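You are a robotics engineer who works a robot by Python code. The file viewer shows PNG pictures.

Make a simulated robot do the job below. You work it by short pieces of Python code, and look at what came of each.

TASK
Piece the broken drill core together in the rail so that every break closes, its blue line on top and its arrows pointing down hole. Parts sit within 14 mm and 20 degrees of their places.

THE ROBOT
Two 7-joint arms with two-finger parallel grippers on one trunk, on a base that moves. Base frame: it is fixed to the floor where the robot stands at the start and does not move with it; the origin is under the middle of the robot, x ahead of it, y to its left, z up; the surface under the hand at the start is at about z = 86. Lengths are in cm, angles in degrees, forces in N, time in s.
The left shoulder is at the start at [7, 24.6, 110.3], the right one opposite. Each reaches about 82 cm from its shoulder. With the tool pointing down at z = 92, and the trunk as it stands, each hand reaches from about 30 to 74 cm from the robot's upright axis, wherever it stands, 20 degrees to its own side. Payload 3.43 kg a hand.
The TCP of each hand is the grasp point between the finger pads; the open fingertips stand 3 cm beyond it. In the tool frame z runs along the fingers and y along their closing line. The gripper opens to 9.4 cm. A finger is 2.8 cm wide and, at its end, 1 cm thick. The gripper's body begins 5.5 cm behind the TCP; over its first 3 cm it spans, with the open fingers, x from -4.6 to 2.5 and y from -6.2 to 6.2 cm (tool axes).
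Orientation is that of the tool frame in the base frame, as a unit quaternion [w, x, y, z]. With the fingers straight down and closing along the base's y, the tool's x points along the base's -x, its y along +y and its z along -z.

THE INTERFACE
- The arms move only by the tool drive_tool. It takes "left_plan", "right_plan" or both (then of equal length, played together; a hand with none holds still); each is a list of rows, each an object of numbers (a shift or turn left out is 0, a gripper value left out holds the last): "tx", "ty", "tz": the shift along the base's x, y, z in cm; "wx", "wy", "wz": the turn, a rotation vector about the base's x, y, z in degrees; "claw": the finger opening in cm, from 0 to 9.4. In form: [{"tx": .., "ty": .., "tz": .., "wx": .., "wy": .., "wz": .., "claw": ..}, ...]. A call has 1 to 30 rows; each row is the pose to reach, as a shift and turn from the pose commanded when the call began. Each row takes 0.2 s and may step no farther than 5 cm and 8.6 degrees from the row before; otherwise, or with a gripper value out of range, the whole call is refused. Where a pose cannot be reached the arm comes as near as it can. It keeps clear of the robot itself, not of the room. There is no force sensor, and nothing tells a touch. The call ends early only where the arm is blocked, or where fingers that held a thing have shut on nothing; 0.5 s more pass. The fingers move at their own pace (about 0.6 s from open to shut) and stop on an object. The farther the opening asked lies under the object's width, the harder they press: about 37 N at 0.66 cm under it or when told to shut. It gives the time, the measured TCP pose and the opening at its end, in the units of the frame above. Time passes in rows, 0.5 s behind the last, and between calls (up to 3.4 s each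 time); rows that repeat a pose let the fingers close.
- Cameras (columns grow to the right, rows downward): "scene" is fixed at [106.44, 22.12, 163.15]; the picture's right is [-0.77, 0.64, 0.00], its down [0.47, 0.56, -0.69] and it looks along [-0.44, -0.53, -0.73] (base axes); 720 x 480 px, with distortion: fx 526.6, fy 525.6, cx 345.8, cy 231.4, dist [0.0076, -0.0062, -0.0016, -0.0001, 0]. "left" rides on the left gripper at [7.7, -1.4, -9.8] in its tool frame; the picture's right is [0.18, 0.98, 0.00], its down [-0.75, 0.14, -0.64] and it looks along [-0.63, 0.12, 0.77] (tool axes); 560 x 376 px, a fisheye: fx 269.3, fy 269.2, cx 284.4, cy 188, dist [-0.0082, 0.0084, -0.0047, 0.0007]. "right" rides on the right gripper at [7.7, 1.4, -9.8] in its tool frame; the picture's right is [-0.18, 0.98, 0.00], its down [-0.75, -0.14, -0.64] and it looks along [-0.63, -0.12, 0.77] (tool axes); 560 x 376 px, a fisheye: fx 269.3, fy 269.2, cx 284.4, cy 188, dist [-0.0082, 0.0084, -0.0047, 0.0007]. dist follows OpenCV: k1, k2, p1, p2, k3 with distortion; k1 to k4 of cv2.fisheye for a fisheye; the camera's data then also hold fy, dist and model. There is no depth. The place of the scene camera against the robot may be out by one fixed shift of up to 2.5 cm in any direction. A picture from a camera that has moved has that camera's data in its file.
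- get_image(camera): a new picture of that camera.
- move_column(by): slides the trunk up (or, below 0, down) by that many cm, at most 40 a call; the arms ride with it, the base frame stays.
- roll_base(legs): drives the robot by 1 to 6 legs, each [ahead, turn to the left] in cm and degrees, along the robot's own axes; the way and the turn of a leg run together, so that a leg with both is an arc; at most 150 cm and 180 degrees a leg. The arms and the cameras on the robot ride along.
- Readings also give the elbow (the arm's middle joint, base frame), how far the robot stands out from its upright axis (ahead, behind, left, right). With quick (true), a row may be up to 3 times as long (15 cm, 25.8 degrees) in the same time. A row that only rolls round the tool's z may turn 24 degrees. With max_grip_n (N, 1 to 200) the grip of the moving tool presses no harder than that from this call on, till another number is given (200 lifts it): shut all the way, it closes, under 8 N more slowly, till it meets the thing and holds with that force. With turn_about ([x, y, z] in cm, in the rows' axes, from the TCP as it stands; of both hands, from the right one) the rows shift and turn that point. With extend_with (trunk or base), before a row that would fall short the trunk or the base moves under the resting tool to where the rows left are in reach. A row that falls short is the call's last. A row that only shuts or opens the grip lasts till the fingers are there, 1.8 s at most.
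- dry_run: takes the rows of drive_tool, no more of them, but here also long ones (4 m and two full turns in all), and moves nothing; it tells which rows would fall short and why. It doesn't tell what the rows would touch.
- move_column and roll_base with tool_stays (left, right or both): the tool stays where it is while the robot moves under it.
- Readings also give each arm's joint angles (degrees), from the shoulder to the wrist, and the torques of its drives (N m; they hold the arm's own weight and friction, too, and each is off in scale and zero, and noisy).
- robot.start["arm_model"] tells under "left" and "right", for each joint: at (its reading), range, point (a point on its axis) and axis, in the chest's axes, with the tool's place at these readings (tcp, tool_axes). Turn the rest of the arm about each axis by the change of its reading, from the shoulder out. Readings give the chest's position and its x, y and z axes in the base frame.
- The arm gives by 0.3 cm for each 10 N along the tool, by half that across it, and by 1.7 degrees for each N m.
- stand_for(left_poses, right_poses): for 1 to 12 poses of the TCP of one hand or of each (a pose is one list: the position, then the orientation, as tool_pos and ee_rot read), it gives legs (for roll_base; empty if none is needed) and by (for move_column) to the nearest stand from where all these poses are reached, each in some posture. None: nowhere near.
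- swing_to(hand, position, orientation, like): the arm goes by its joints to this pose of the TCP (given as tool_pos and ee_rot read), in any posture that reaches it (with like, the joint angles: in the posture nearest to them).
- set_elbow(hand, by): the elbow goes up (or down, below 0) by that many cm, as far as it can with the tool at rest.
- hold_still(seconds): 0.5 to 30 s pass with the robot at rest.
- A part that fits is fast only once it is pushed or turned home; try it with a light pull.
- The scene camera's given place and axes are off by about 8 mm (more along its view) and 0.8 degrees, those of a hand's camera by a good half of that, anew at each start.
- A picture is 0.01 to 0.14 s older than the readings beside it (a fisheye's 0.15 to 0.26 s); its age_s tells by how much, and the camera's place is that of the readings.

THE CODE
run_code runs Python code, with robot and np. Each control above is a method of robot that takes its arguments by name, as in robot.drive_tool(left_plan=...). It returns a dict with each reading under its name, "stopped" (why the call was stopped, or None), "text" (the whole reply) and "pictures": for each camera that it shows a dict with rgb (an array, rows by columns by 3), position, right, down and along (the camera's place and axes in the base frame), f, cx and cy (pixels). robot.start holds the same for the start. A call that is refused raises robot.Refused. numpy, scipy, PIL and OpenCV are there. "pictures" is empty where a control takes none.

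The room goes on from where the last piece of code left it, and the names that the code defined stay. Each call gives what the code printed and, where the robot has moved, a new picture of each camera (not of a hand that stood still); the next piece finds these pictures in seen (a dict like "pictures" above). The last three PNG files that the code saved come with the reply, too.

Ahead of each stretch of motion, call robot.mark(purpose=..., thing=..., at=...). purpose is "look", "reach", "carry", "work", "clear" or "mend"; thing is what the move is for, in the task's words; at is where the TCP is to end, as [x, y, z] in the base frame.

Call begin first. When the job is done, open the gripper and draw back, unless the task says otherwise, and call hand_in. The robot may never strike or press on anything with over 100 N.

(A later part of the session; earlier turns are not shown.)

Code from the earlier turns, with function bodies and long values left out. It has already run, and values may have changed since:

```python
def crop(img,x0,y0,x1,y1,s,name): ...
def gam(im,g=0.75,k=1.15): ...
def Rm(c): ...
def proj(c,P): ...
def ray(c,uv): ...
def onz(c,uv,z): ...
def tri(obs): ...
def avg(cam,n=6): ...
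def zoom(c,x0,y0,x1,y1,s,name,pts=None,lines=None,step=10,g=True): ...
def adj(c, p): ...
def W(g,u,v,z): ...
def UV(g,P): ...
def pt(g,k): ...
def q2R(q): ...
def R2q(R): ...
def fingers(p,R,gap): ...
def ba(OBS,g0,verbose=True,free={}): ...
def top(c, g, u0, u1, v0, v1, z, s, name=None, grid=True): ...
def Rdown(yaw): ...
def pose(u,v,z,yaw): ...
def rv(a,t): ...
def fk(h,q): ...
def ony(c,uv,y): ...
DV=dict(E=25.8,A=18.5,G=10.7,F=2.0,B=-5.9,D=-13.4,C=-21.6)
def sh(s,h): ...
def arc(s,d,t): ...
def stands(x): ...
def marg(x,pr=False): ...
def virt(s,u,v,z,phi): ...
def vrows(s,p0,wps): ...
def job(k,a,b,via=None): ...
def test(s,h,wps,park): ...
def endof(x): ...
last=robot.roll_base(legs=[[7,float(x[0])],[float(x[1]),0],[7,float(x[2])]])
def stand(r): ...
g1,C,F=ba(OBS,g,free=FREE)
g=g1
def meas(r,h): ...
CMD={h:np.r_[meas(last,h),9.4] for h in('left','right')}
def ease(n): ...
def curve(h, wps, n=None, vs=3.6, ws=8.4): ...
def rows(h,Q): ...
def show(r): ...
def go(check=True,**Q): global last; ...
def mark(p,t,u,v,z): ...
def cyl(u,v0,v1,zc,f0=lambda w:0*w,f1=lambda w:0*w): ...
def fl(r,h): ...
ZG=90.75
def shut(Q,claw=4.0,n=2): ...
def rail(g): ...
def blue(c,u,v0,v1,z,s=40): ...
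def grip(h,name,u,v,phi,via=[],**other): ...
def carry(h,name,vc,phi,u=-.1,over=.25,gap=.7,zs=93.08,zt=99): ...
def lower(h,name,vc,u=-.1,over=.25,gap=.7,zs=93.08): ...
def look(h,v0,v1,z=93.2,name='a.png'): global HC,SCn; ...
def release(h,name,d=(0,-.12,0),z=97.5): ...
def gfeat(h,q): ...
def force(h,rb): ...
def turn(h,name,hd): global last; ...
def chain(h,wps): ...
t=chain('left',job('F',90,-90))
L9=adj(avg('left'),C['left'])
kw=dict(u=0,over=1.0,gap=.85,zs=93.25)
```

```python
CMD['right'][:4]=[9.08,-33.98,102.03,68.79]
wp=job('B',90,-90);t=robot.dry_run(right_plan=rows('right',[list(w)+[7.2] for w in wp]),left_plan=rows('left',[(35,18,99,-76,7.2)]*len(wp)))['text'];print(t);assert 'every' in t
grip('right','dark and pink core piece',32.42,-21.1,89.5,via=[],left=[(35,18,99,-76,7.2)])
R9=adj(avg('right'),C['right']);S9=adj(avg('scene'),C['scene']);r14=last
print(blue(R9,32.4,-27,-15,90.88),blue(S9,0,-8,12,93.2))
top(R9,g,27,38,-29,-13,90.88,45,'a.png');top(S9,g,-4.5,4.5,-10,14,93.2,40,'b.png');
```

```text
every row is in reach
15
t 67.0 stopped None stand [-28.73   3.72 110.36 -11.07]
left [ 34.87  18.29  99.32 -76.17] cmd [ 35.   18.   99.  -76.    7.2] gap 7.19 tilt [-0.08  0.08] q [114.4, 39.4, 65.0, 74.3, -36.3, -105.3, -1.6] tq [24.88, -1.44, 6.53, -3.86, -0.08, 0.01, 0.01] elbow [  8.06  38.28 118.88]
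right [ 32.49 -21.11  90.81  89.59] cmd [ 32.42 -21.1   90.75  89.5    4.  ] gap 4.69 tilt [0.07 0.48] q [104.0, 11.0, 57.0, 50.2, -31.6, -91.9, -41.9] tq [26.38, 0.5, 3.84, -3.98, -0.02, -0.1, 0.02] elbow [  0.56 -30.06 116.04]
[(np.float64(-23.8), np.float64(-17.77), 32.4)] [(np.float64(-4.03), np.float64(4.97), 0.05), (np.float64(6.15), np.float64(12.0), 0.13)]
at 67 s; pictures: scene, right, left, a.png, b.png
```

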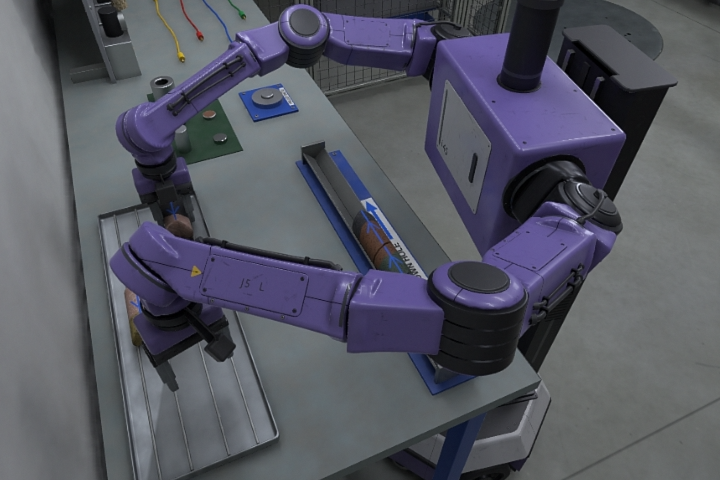

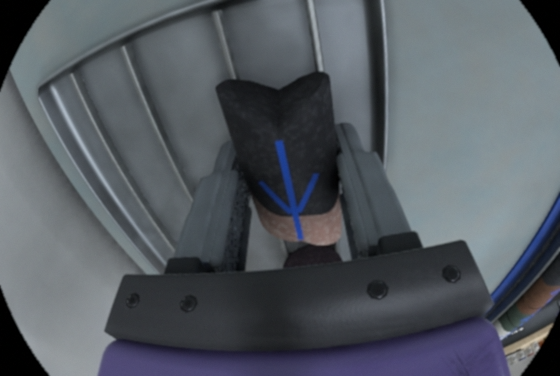

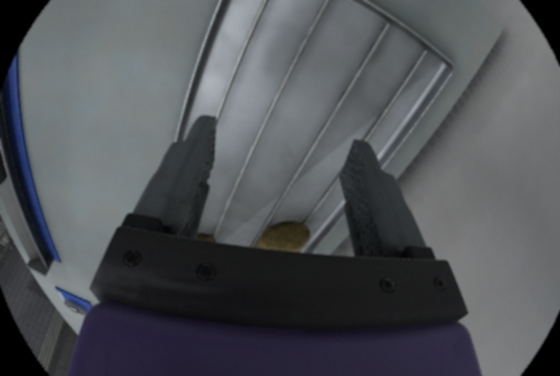

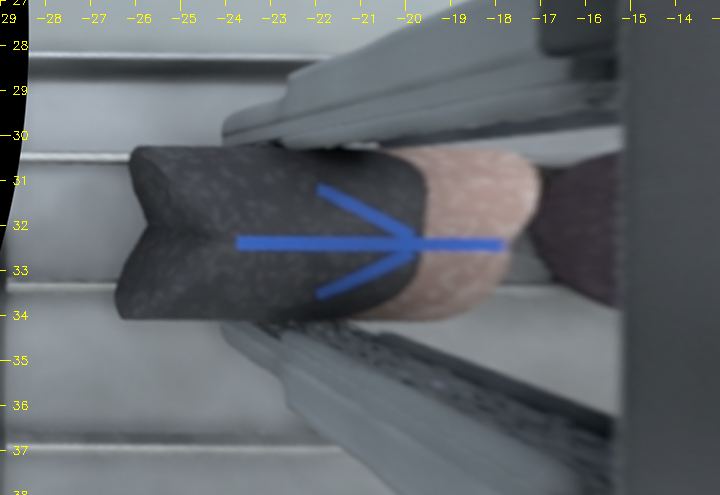

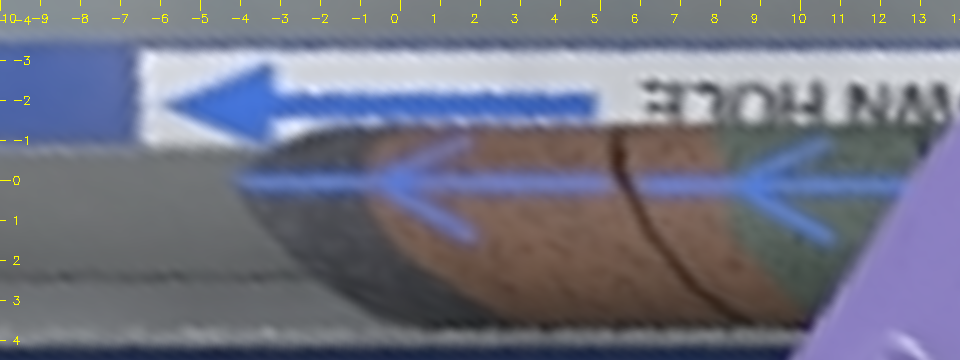

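```python
def carry(h,name,vc,phi,u=0.03,over=.3,gap=.7,zs=92.98,zt=99):
    c=CMD[h].copy();mark('carry',name,u,vc,zs)
    wp=[(c[0]-.3,c[1],96.5,c[3],4,1.3),((c[0]+u)/2,(c[1]+vc-gap)/2,zt+1,(c[3]+phi)/2,4),(u,vc-gap-.05,zt-.5,phi,4),(u,vc-gap,zs+.3,phi,4,2),(u,vc+over,zs,phi,4,8)]
    q=curve(h,wp)
    if len(q)>30:
        q=curve(h,wp,ws=10.5)
        try: go(**{h:q});return
        except robot.Refused as e: print('refused:',e)
        go(**{h:curve(h,wp[:3])});q=curve(h,wp[3:])
    go(**{h:q})
carry('right','dark and pink core piece',-7.55,-90,zs=92.95)
r15=last;look('right',-15,6)
```

```text
refused: row 5 steps farther than a row can; nothing moved
t 73.0 stopped None stand [-28.72   3.7  110.37 -11.07]
left [ 34.89  18.26  99.31 -76.17] cmd [ 35.   18.   99.  -76.    7.2] gap 7.19 tilt [-0.08  0.08] q [114.4, 39.4, 65.0, 74.3, -36.4, -105.3, -1.6] tq [24.31, -1.3, 6.47, -3.79, -0.01, 0.08, 0.04] elbow [  7.99  38.23 119.23]
right [ -0.01  -8.36  98.51 -89.99] cmd [  0.03  -8.3   98.5  -90.     4.  ] gap 4.7 tilt [-0.44 -0.18] q [168.4, 9.6, 43.1, 132.6, -5.8, -55.6, 149.9] tq [10.22, 3.17, 1.61, -7.59, 0.05, -0.03, 0.0] elbow [-19.59 -26.36 138.15]
t 74.8 stopped None stand [-28.72   3.45 110.31 -11.1 ]
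left [ 34.92  18.1   99.29 -76.17] cmd [ 35.   18.   99.  -76.    7.2] gap 7.19 tilt [-0.16  0.17] q [114.4, 39.4, 65.0, 74.3, -36.4, -105.3, -1.6] tq [23.71, -1.34, 6.45, -4.01, -0.04, 0.06, 0.0] elbow [  7.99  38.23 119.23]
right [  0.02  -7.63  92.98 -90.09] cmd [  0.03  -7.25  92.95 -90.     4.  ] gap 4.7 tilt [-0.46 -0.34] q [162.0, 1.8, 42.3, 133.2, -11.7, -43.3, 149.5] tq [10.16, 3.58, 4.12, -7.84, 0.96, 1.14, 0.0] elbow [-15.81 -23.05 137.36]
hand [(-10.65, -4.7, 0.13), (-4.12, 0.65, 0.18)] scene [(-9.32, 5.0, 0.05)]
at 75 s; pictures: scene, right, a.png
```

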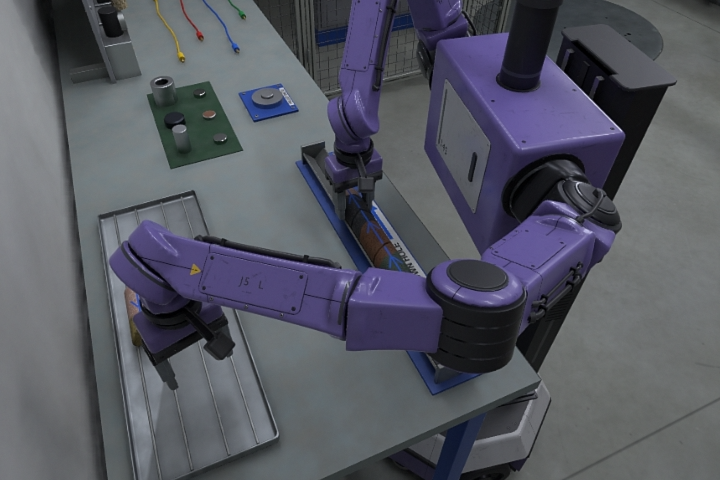

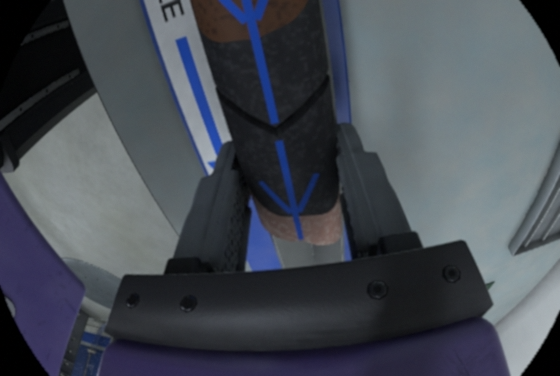

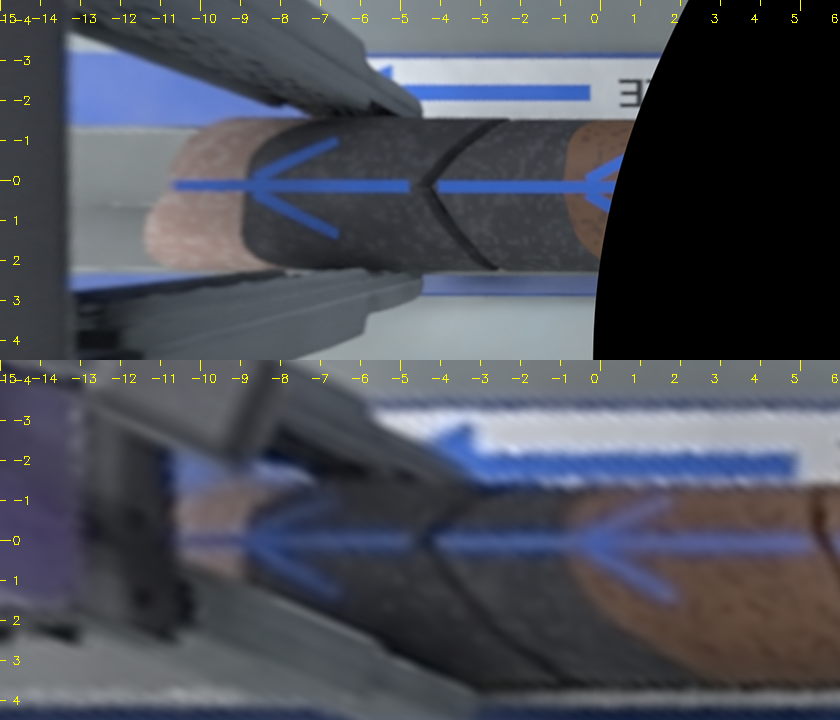

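```python
release('right','dark and pink core piece',d=(0,-.15,0))
look('right',-15,6)
turn('left','pink and yellow core piece',-25.5)
DV.update(D=-15.6,C=-24)
PARK=(-8,-58,106,-40,7.2)
for wp in (job('D',-90,-270)+job('C',-270,-270),):
    print(robot.dry_run(left_plan=rows('left',[list(w)+[7.2] for w in wp]),right_plan=rows('right',[PARK]*len(wp)))['text'])
L10=adj(avg('left'),C['left']);print(blue(L10,41.95,-8,6,90.88),blue(L10,32.5,-13,0,90.88))
top(L10,g,28,47,-13,8,90.88,40,'b.png');
```

```text
t 76.8 stopped None stand [-28.68   3.72 110.35 -11.08]
left [ 34.94  18.28  99.4  -76.17] cmd [ 35.   18.   99.  -76.    7.2] gap 7.19 tilt [-0.08  0.08] q [114.4, 39.4, 65.0, 74.3, -36.3, -105.3, -1.6] tq [23.84, -1.58, 6.68, -3.53, -0.05, -0.02, 0.04] elbow [  8.05  38.33 119.23]
right [ -0.19  -7.21  97.59 -90.  ] cmd [  0.03  -7.4   97.5  -90.     7.2 ] gap 7.18 tilt [-0.09 -0.07] q [167.0, 7.8, 44.2, 132.4, -6.6, -53.1, 150.6] tq [10.33, 2.86, 1.63, -6.54, 0.04, -0.03, -0.07] elbow [-18.5  -25.26 138.23]
hand [(-10.62, -4.68, 0.1), (-4.12, 0.8, 0.08)] scene [(-9.52, 5.02, 0.05)]
t 78.5 stopped None stand [-28.69   3.68 110.35 -25.63]
left [ 36.47   1.8   99.29 -90.66] cmd [ 36.47   1.8   99.   -90.66   7.2 ] gap 7.19 tilt [-0.25 -0.04] q [114.5, 39.5, 64.9, 74.4, -36.3, -105.1, -1.7] tq [24.06, -1.91, 6.59, -4.28, -0.03, 0.02, 0.05] elbow [ 15.63  28.09 118.97]
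right [  -3.88  -14.19   97.54 -104.59] cmd [  -3.88  -14.19   97.5  -104.59    7.2 ] gap 7.18 tilt [-0.1  -0.06] q [167.0, 7.7, 44.4, 132.4, -6.5, -53.1, 150.7] tq [9.33, 2.44, 1.75, -6.13, -0.06, 0.0, -0.03] elbow [-26.33 -27.09 138.18]
every row is in reach
[(np.float64(-5.35), np.float64(2.97), 42.02)] [(np.float64(-11.55), np.float64(-4.2), 32.4)]
at 78 s; pictures: scene, right, left, a.png, b.png
```

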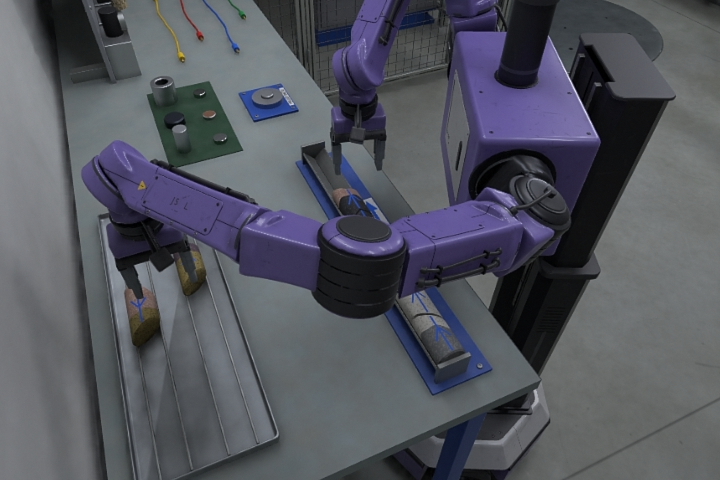

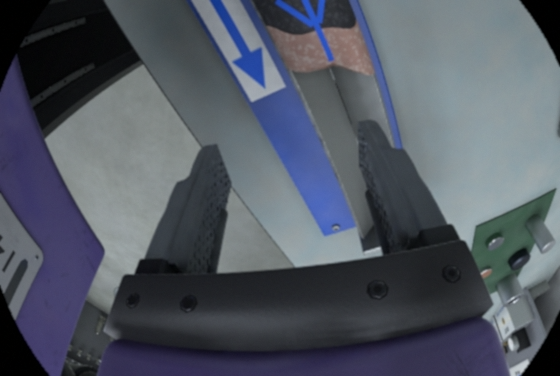

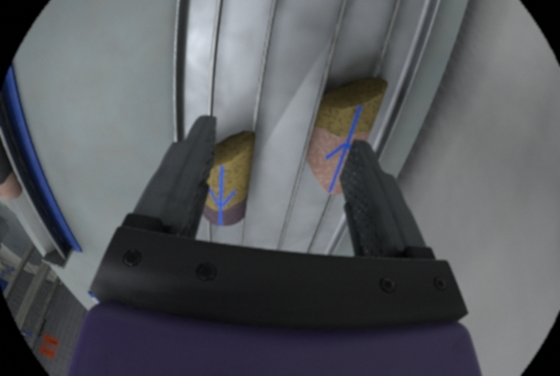

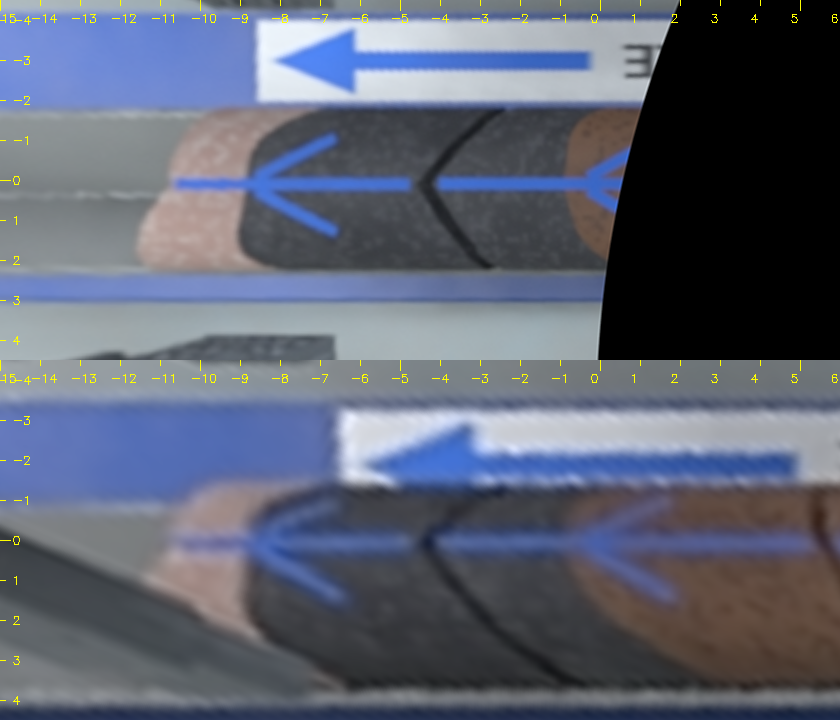

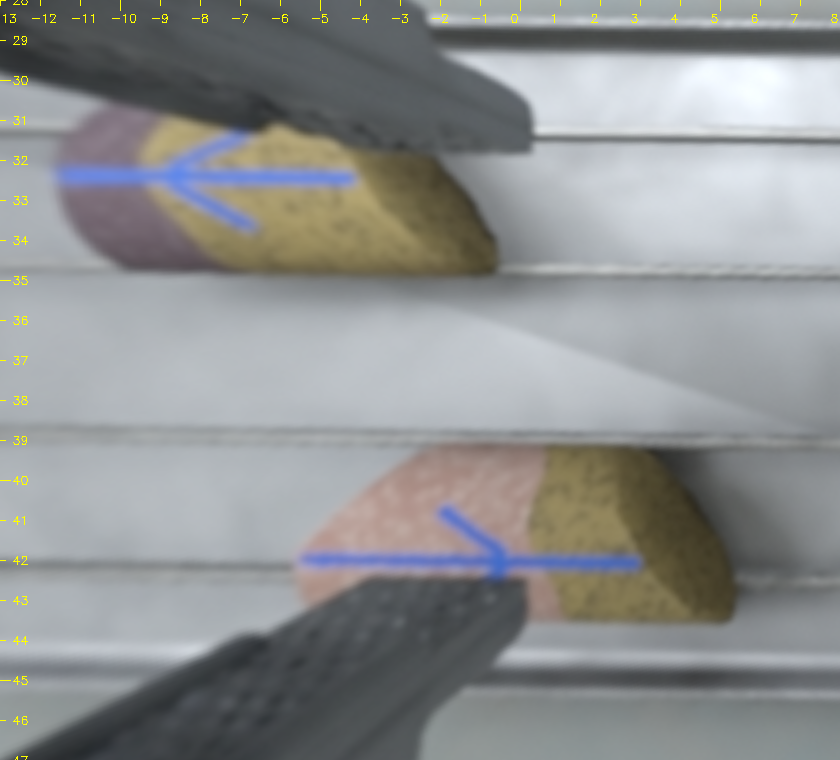

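```python
CMD['left'][2]=99.15
grip('left','pink and yellow core piece',41.97,-.6,-90.4,right=[(-5,-26,102,-85,7.2),PARK])
L11=adj(avg('left'),C['left']);S11=adj(avg('scene'),C['scene']);r16=last
print(blue(L11,41.95,-8,6,90.88),blue(S11,0,-14,2,93.2))
top(L11,g,37,47,-8,8,90.88,45,'a.png');top(S11,g,-4.5,4.5,-31,0,93.2,40,'b.png');
```

```text
9
Traceback (most recent call last):
  File "code36", line 3, in <module>
    grip('left','pink and yellow core piece',41.97,-.6,-90.4,right=[(-5,-26,102,-85,7.2),PARK])
    ~~~~^^^^^^^^^^^^^^^^^^^^^^^^^^^^^^^^^^^^^^^^^^^^^^^^^^^^^^^^^^^^^^^^^^^^^^^^^^^^^^^^^^^^^^^
  File "code22", line 13, in grip
    go(**Q)
    ~~^^^^^
  File "code17", line 32, in go
    last=robot.drive_tool(**kw)
Refused: row 2 steps farther than a row can; nothing moved
at 78 s; pictures: scene
```

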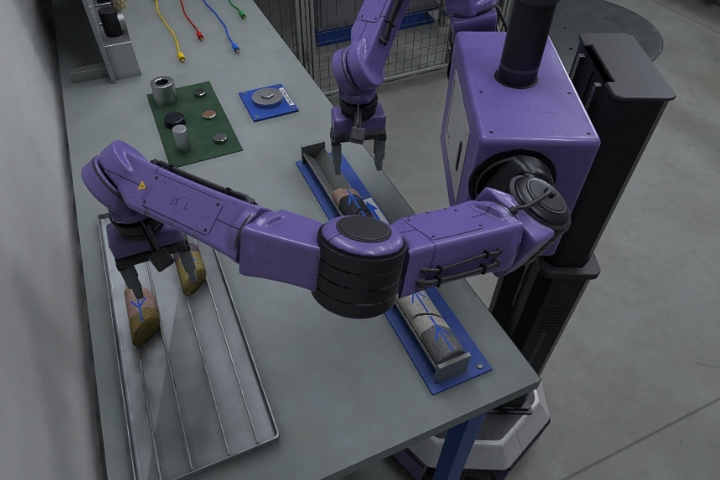

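```python
qr=curve('right',[(-5,-26,102,-85,7.2),PARK],vs=4.2);n=len(qr)
ql=curve('left',[(41.97,-.6,95.5,-90.4,7.2),(41.97,-.6,ZG,-90.4,7.2,1.8)],n=n-1);ql=shut(np.vstack([ql,ql[-1]]),n=1);qr=np.vstack([qr,qr[-1]])
mark('reach','pink and yellow core piece',41.97,-.6,ZG)
go(left=ql,right=qr)
L11=adj(avg('left'),C['left']);S11=adj(avg('scene'),C['scene']);r16=last
print(blue(L11,41.95,-8,6,90.88),blue(S11,0,-14,2,93.2))
top(L11,g,37,47,-8,8,90.88,45,'a.png');top(S11,g,-4.5,4.5,-31,0,93.2,40,'b.png');
```

```text
t 82.4 stopped None stand [-28.7    3.66 110.36 -25.63]
left [ 41.98  -0.57  90.96 -90.25] cmd [ 41.97  -0.6   90.75 -90.4    4.  ] gap 4.7 tilt [-0.25 -0.04] q [101.1, 27.7, 64.9, 51.9, -40.0, -97.1, -14.8] tq [27.1, -0.56, 4.93, -5.07, -0.16, -0.11, 0.07] elbow [ 16.96  21.34 114.23]
right [ -7.88 -57.97 105.97 -40.03] cmd [ -8.  -58.  106.  -40.    7.2] gap 7.18 tilt [-0.11 -0.2 ] q [149.6, 76.0, 45.0, 95.1, -30.6, -128.5, 75.7] tq [13.77, -6.9, 5.89, -1.52, -0.06, -0.02, -0.05] elbow [-39.29 -49.17 117.16]
[(np.float64(-5.5), np.float64(3.03), 42.17)] [(np.float64(-9.32), np.float64(-0.97), 0.1), (np.float64(-0.68), np.float64(-0.43), -0.55), (np.float64(0.53), np.float64(0.93), -0.06)]
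at 82 s; pictures: scene, right, left, a.png, b.png
```

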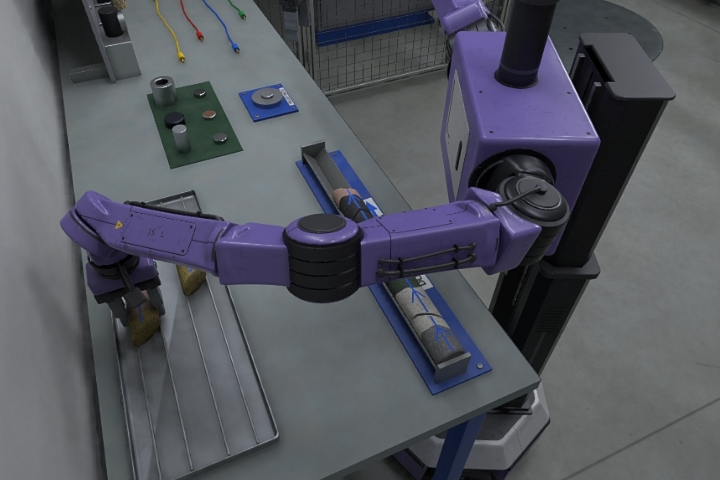

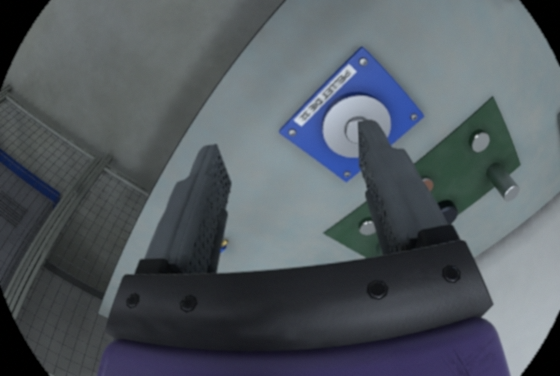

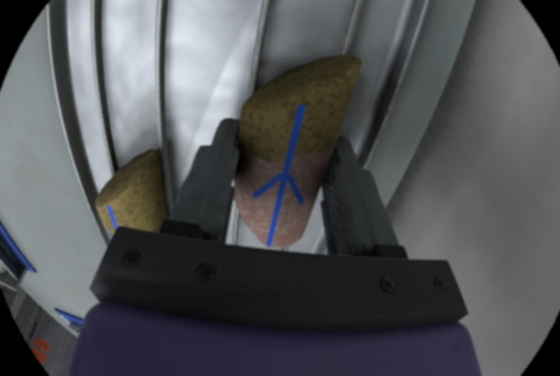

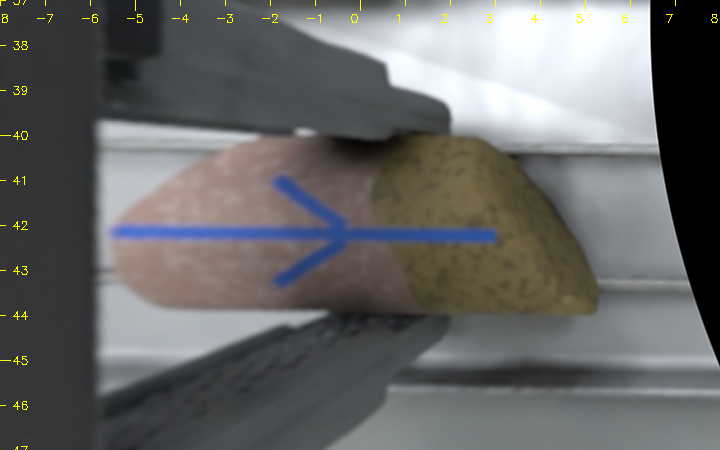

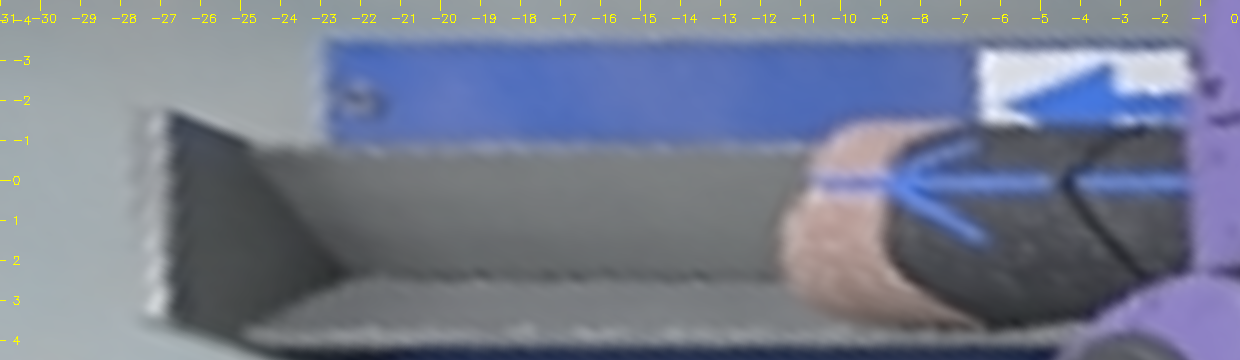

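```python
def carry(h,name,vc,phi,u=0.03,over=.3,gap=.7,zs=92.98,zt=99,stop=False):
    c=CMD[h].copy();mark('carry',name,u,vc,zs)
    wp=[(c[0]-.3,c[1],96.5,c[3],4,1.3),((c[0]+u)/2,(c[1]+vc-gap)/2,zt+1,(c[3]+phi)/2,4),(u,vc-gap-.05,zt-.5,phi,4),(u,vc-gap,zs+.3,phi,4,2),(u,vc+over,zs,phi,4,8)]
    q=curve(h,wp)
    if len(q)>30 or stop:
        go(**{h:curve(h,wp[:3])});q=curve(h,wp[3:])
    if not stop: go(**{h:q})
carry('left','pink and yellow core piece',-15.95,-270,over=.35,gap=.75,zs=92.97)
r17=last;look('left',-28,-4)
```

```text
t 88.2 stopped None stand [-28.72   3.67 110.27 -25.62]
left [  0.09 -16.76  98.54  90.17] cmd [   0.03  -16.75   98.5  -270.      4.  ] gap 4.69 tilt [0.28 0.21] q [95.1, 10.9, 97.6, 107.1, -42.1, -119.7, -106.7] tq [20.25, 0.42, 8.23, -2.03, 0.0, -0.04, 0.02] elbow [ 15.27  12.67 113.18]
right [ -7.87 -57.97 106.02 -40.03] cmd [ -8.  -58.  106.  -40.    7.2] gap 7.18 tilt [-0.11 -0.2 ] q [147.4, 76.5, 47.9, 95.2, -30.5, -129.7, 76.6] tq [12.82, -6.04, 6.23, -1.66, -0.05, 0.0, 0.01] elbow [-39.15 -49.19 116.91]
t 90.5 stopped None stand [-28.76   3.56 109.99 -25.63]
left [  0.03 -15.79  93.13  90.17] cmd [   0.03  -15.6    92.97 -270.      4.  ] gap 4.69 tilt [0.09 0.07] q [88.7, 13.2, 94.5, 111.0, -51.1, -116.1, -107.8] tq [20.97, 0.63, 8.24, -0.54, -0.08, -0.21, 0.0] elbow [ 15.9   13.66 109.67]
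right [ -7.87 -58.02 106.   -40.03] cmd [ -8.  -58.  106.  -40.    7.2] gap 7.18 tilt [-0.01 -0.26] q [147.6, 76.2, 47.9, 94.8, -30.0, -130.2, 76.8] tq [13.44, -7.09, 5.86, -1.58, -0.08, -0.03, -0.04] elbow [-39.01 -49.13 116.66]
hand [(-19.52, -10.92, -0.05)] scene [(-20.08, -19.32, 0.24), (-16.62, -15.48, 0.05), (-9.32, -4.6, 0.15)]
at 91 s; pictures: scene, left, a.png
```

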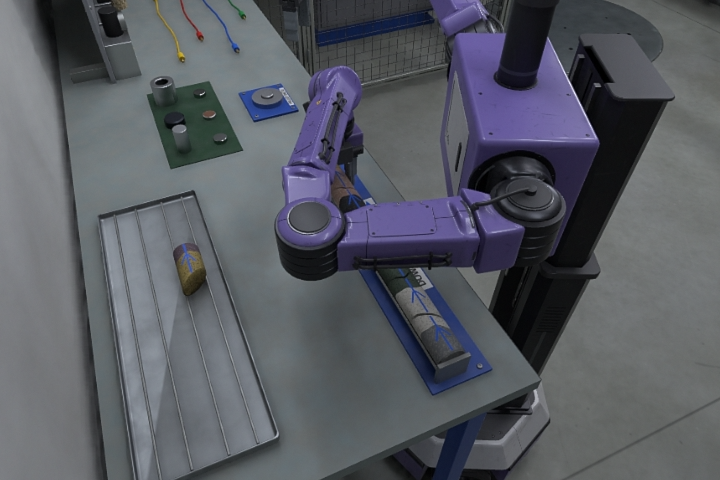

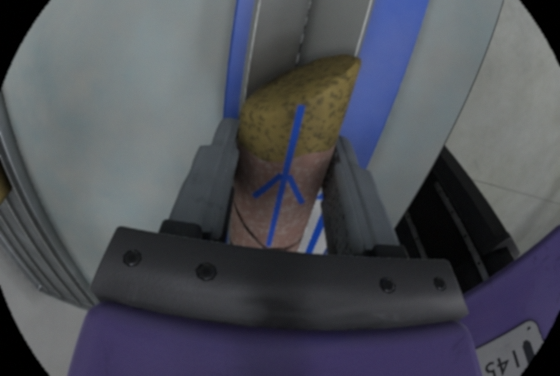

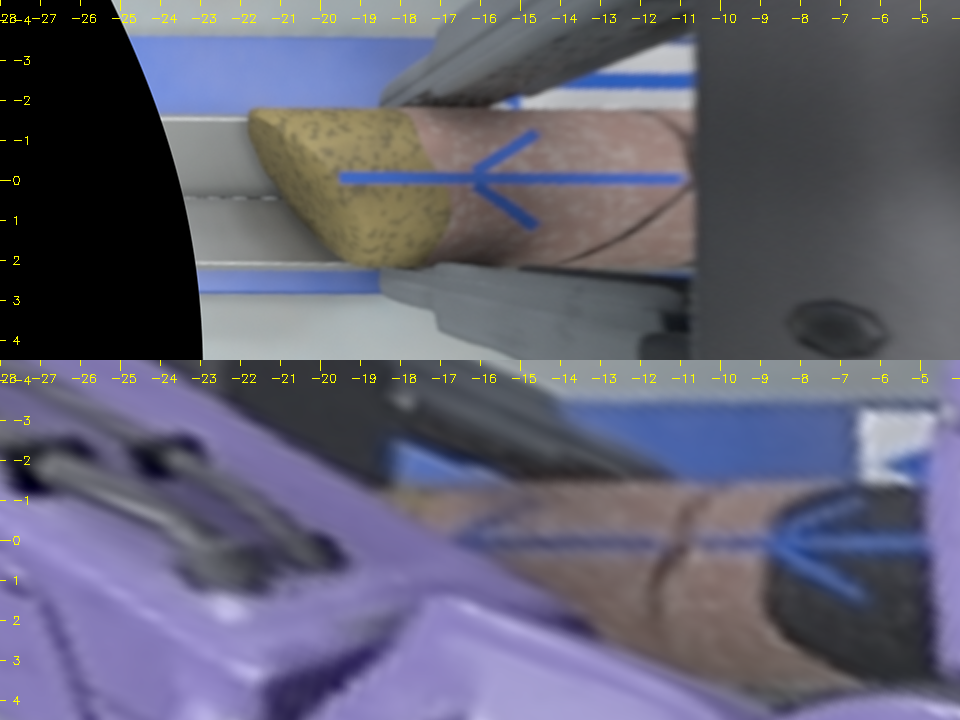

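```python
release('left','pink and yellow core piece',d=(0,0,0))
look('left',-31,-4)
t=chain('left',job('C',-270,-270));print(t);assert 'every' in t
grip('left','yellow and purple core piece',32.5,-7.4,-270.4,via=[(17,-11,99,-270,7.2)])
L12=adj(avg('left'),C['left']);S12=adj(avg('scene'),C['scene']);r18=last
print(blue(L12,32.5,-14,0,90.88))
top(L12,g,27,38,-15,1,90.88,45,'b.png');top(S12,g,-4.5,4.5,-31,0,93.2,40,'c.png');
```

```text
t 92.5 stopped None stand [-28.73   3.71 110.89 -25.62]
left [  0.11 -15.66  97.49  90.17] cmd [   0.03  -15.6    97.5  -270.      7.2 ] gap 7.16 tilt [0.09 0.07] q [92.8, 13.0, 97.2, 110.2, -44.6, -119.0, -106.3] tq [19.56, -0.21, 7.22, -1.53, 0.05, -0.01, 0.08] elbow [ 15.68  13.84 112.42]
right [ -7.88 -57.99 105.98 -40.03] cmd [ -8.  -58.  106.  -40.    7.2] gap 7.18 tilt [-0.01 -0.26] q [146.9, 76.9, 47.8, 95.5, -31.4, -128.9, 76.2] tq [13.99, -7.19, 6.19, -1.61, 0.05, -0.08, -0.03] elbow [-39.34 -49.12 117.15]
hand [(-19.55, -11.12, -0.25), (-10.32, -4.62, -0.15)] scene [(-25.45, -23.02, 0.33), (-20.23, -18.75, -0.27), (-16.82, -15.2, -0.02), (-14.7, -14.45, -0.02), (-14.35, -13.5, -0.02), (-13.32, -12.88, -0.02), (-9.2, -7.62, 0.13)]
every row is in reach
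17
t 96.6 stopped None stand [-28.74   3.72 110.9  -25.63]
left [32.41 -7.46 90.87 89.59] cmd [  32.5    -7.4    90.75 -270.4     4.  ] gap 4.68 tilt [ 0.14 -0.18] q [75.6, 28.7, 111.1, 73.6, -63.6, -123.3, -160.8] tq [25.8, 0.42, 6.2, 2.56, -0.24, 0.03, 0.07] elbow [ 16.65  22.21 105.1 ]
right [ -7.89 -57.95 106.06 -40.03] cmd [ -8.  -58.  106.  -40.    7.2] gap 7.18 tilt [-0.11 -0.2 ] q [146.9, 76.9, 47.8, 95.5, -31.4, -128.9, 76.1] tq [13.27, -6.52, 6.02, -1.33, -0.01, 0.02, -0.03] elbow [-39.34 -49.12 117.15]
[(np.float64(-10.88), np.float64(-3.25), 32.35)]
at 97 s; pictures: scene, left, a.png, b.png, c.png
```

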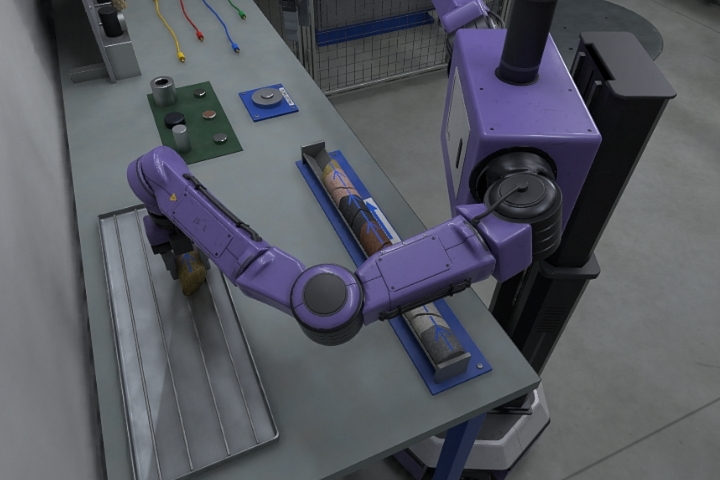

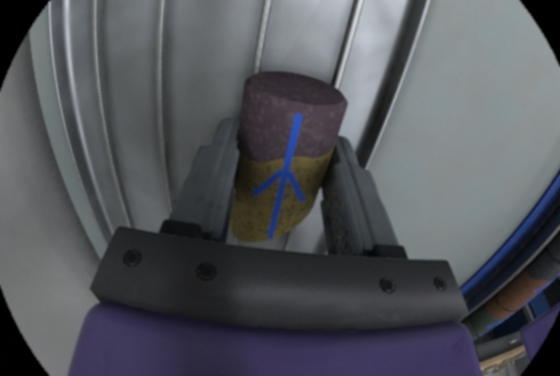

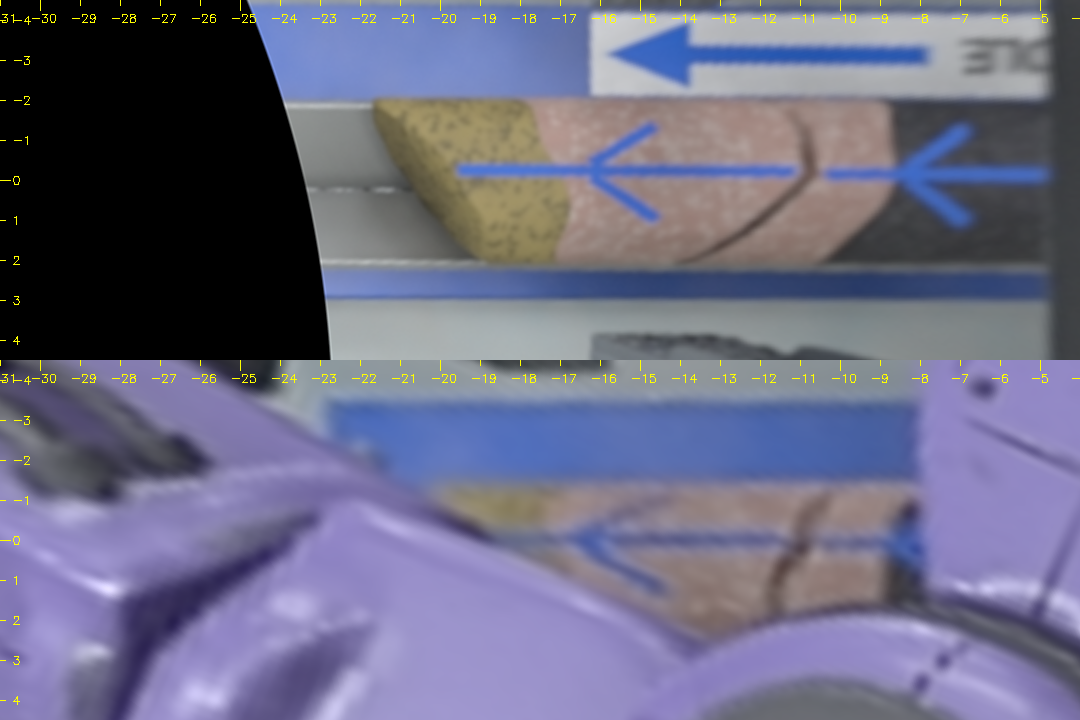

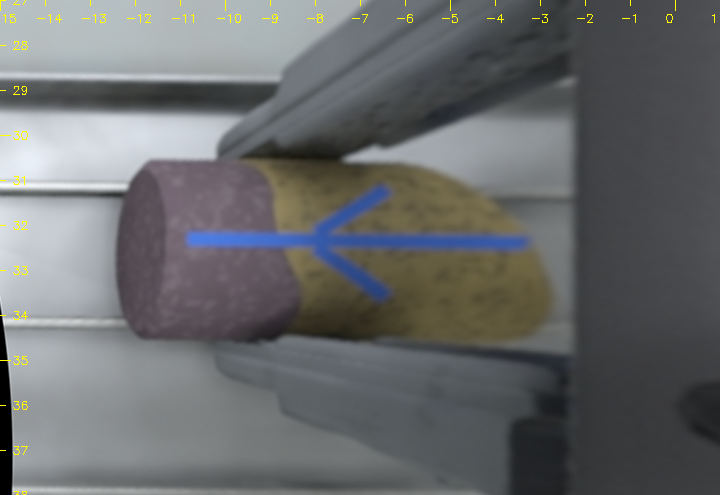

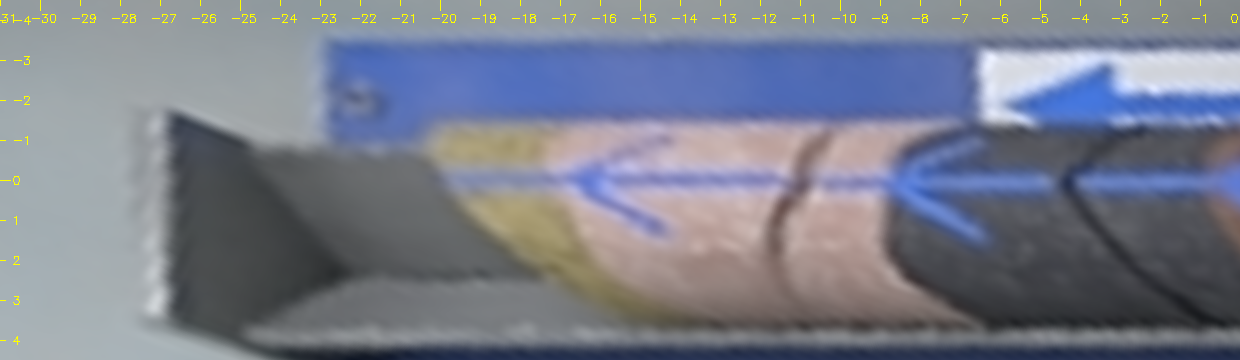

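```python
carry('left','yellow and purple core piece',-24.3,-270,gap=.42,stop=True,zt=98.8)
r19=last;L13=adj(avg('left'),C['left']);S13=adj(avg('scene'),C['scene']);m=meas(last,'left')
Ls=rail(g)+cyl(m[0],m[1]-3.85,m[1]+3.93,m[2]-2.35,f1=lambda w:.85*w)
zoom(L13,130,0,450,290,3,'a.png',lines=[proj(L13,l) for l in Ls],step=20)
zoom(S13,280,100,380,200,9,'b.png',lines=[proj(S13,l) for l in Ls])
```

```text
t 100.1 stopped None stand [-28.79   3.76 110.25 -25.62]
left [ -0.13 -24.62  98.67  90.23] cmd [   0.03  -24.77   98.3  -270.      4.  ] gap 4.69 tilt [0.34 0.11] q [94.7, -3.6, 97.7, 86.7, -44.5, -121.0, -111.9] tq [21.2, 0.93, 7.94, -0.6, -0.13, 0.14, 0.0] elbow [ 11.58   6.18 112.89]
right [ -7.85 -57.96 106.07 -40.03] cmd [ -8.  -58.  106.  -40.    7.2] gap 7.18 tilt [-0.11 -0.2 ] q [147.4, 76.4, 47.9, 95.0, -30.5, -129.8, 76.6] tq [13.31, -7.08, 5.94, -1.71, 0.0, 0.02, 0.0] elbow [-38.97 -48.91 116.91]
at 100 s; pictures: scene, left, a.png, b.png
```

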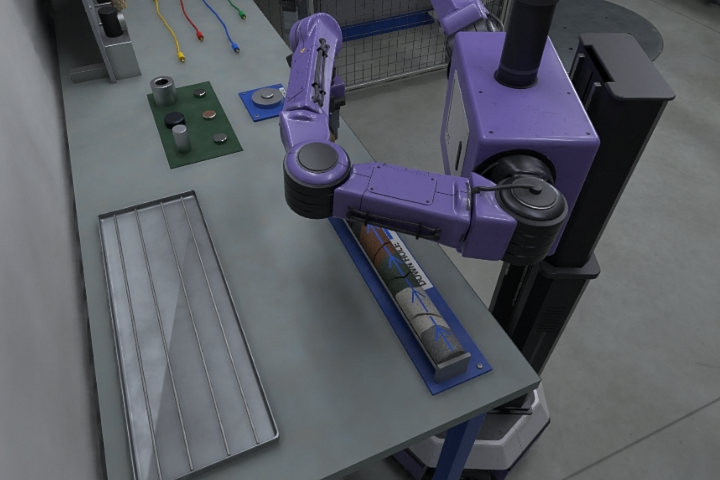

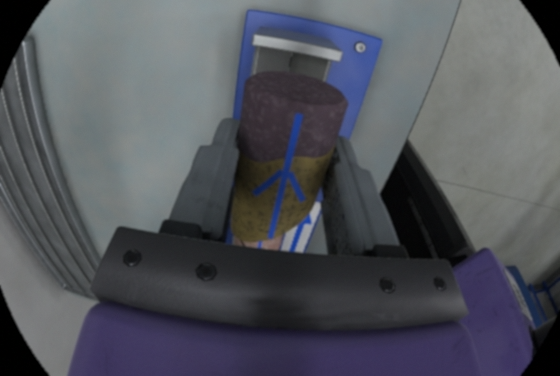

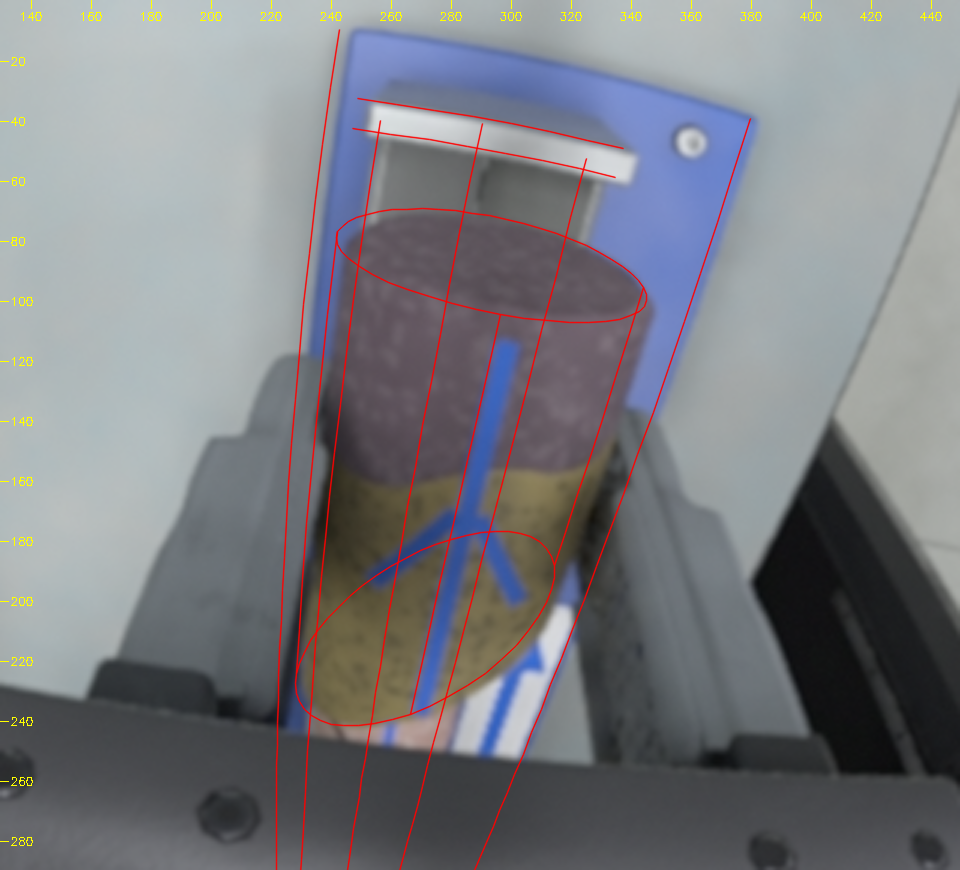

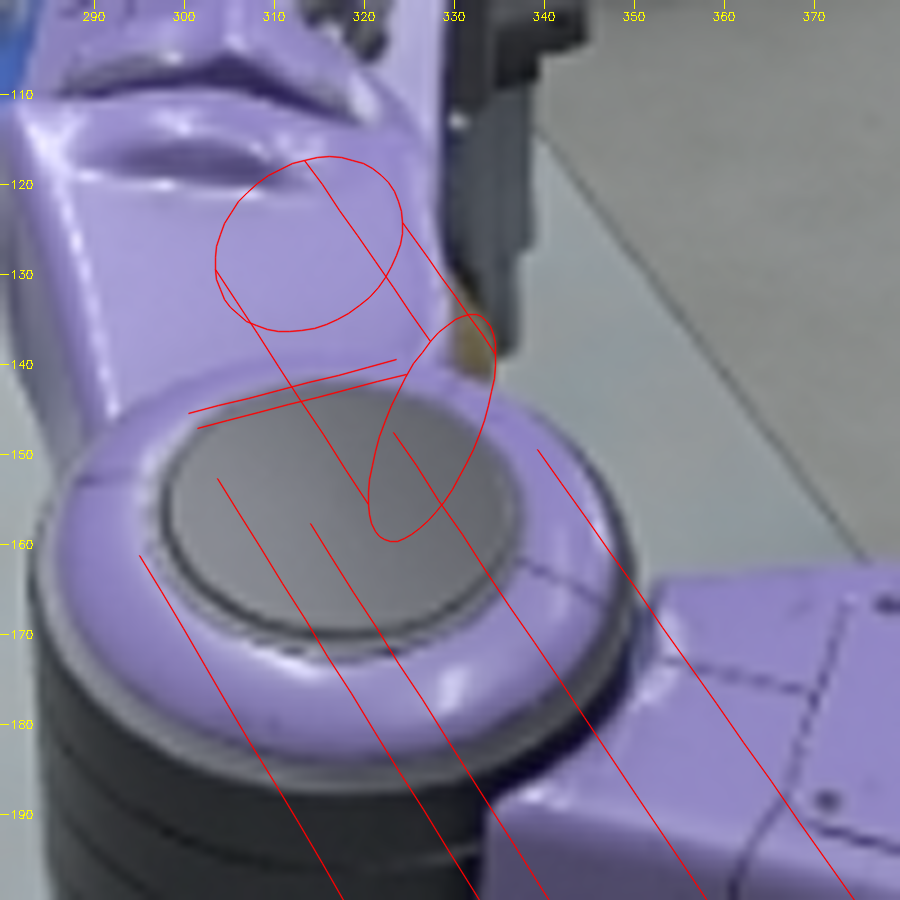

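```python
lower('left','yellow and purple core piece',-24.35,u=.03,over=.55,gap=.5,zs=92.93)
r20=last;look('left',-32,-14)
```

```text
t 102.0 stopped None stand [-28.86   3.48 110.21 -25.63]
left [  0.08 -23.98  93.22  89.91] cmd [   0.03  -23.8    92.93 -270.      4.  ] gap 4.69 tilt [ 0.39 -0.14] q [87.8, -1.4, 94.9, 90.6, -53.5, -116.5, -113.6] tq [18.61, 0.9, 6.71, 0.78, 0.4, -0.17, 0.05] elbow [ 12.61   6.97 109.53]
right [ -8.   -58.11 106.08 -40.03] cmd [ -8.  -58.  106.  -40.    7.2] gap 7.18 tilt [-0.01 -0.26] q [147.4, 76.4, 47.9, 95.0, -30.3, -129.9, 76.6] tq [13.33, -6.4, 6.05, -1.37, -0.09, 0.02, -0.06] elbow [-39.62 -49.3  116.75]
hand [(-31.3, -30.58, 0.15), (-27.6, -20.12, -0.12), (-19.48, -19.05, -0.1)] scene [(-30.98, -28.35, 0.53), (-19.2, -17.85, 0.1)]
at 102 s; pictures: scene, left, a.png
```

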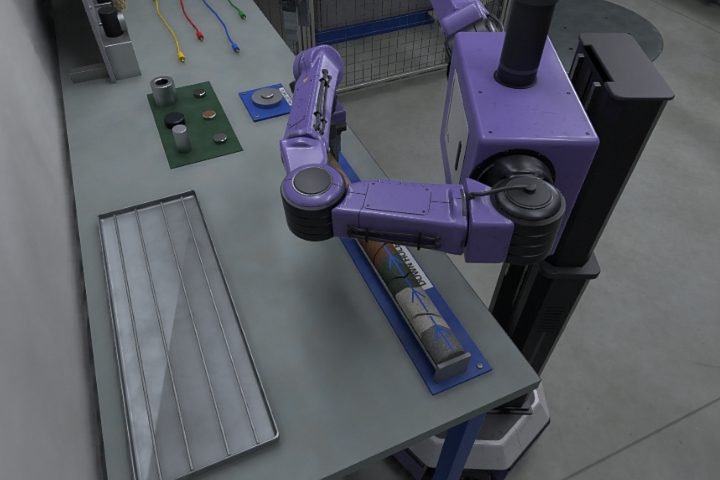

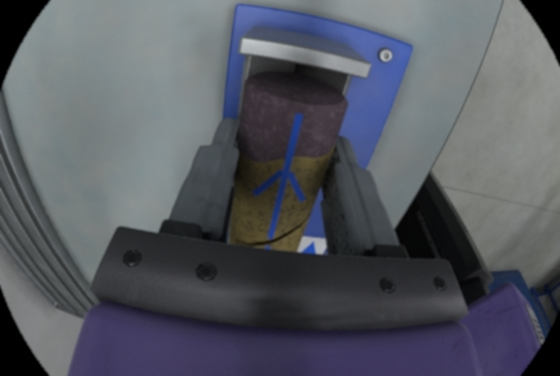

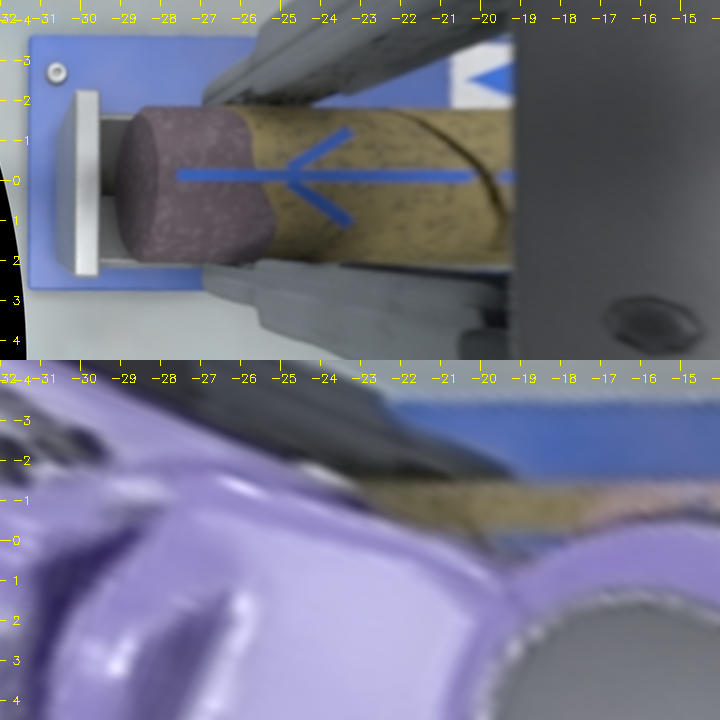

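```python
c=CMD['left'].copy();mark('work','yellow and purple core piece',c[0],-24.0,c[2])
go(left=np.array([c+[0,d,0,0,0] for d in(.2,.45,.6)]))
r21=last;look('left',-32,-14,name='b.png')
c=CMD['left'].copy();c[1]-=.6;mark('clear','yellow and purple core piece',3,-21,110)
Q=[c.copy(),np.r_[c[:4],6.6]];sv=CMD['left'].copy();CMD['left']=Q[-1]
q=curve('left',[(c[0],c[1],97.5,-270,7.4,1.4),(3,-21,110,-270,9.4)]);CMD['left']=sv
go(left=np.vstack([Q,q]))
look('left',-31,4)
zoom(SCn,285,130,505,405,4,'c.png',step=20)
```

```text
t 102.9 stopped None stand [-28.77   3.27 110.2  -25.67]
left [  0.11 -23.93  93.25  89.91] cmd [   0.03  -23.2    92.93 -270.      4.  ] gap 4.69 tilt [ 0.02 -0.41] q [87.9, -0.6, 95.0, 91.6, -53.6, -116.1, -113.6] tq [18.07, 2.66, 5.4, 2.95, 1.62, -1.16, 0.13] elbow [ 13.01   7.37 109.64]
right [ -7.92 -58.44 105.83 -40.03] cmd [ -8.  -58.  106.  -40.    7.2] gap 7.18 tilt [-0.16 -0.05] q [147.4, 76.4, 47.9, 95.0, -30.3, -129.9, 76.6] tq [13.75, -6.98, 5.86, -1.42, -0.08, 0.02, -0.03] elbow [-39.62 -49.3  116.75]
hand [(-31.25, -30.5, 0.33), (-27.52, -20.05, -0.02), (-19.42, -18.98, -0.02)] scene [(-30.68, -28.22, 0.53), (-23.22, -22.88, -0.6), (-18.25, -17.45, 0.13)]
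t 105.6 stopped None stand [-28.82   3.69 110.39 -25.62]
left [  2.9  -20.92 109.99  90.16] cmd [   3.   -21.   110.  -270.     9.4] gap 9.28 tilt [ 0.3  -0.21] q [109.2, 3.6, 101.5, 85.9, -24.8, -129.9, -111.0] tq [20.38, 2.5, 6.61, -3.69, 0.02, -0.01, 0.03] elbow [ 12.25  10.1  120.17]
right [ -7.98 -57.91 105.91 -40.13] cmd [ -8.  -58.  106.  -40.    7.2] gap 7.18 tilt [-0.21 -0.15] q [147.4, 76.5, 47.9, 95.1, -30.4, -129.8, 76.6] tq [13.29, -6.26, 5.89, -1.52, -0.02, -0.04, -0.03] elbow [-39.62 -49.3  116.75]
hand [(-27.38, -19.98, -0.02), (-19.12, -10.9, 0.0), (-9.52, 4.0, 0.05)] scene [(-13.75, -11.92, 0.18), (-6.23, 4.0, 0.05)]
at 106 s; pictures: scene, left, b.png, a.png, c.png
```

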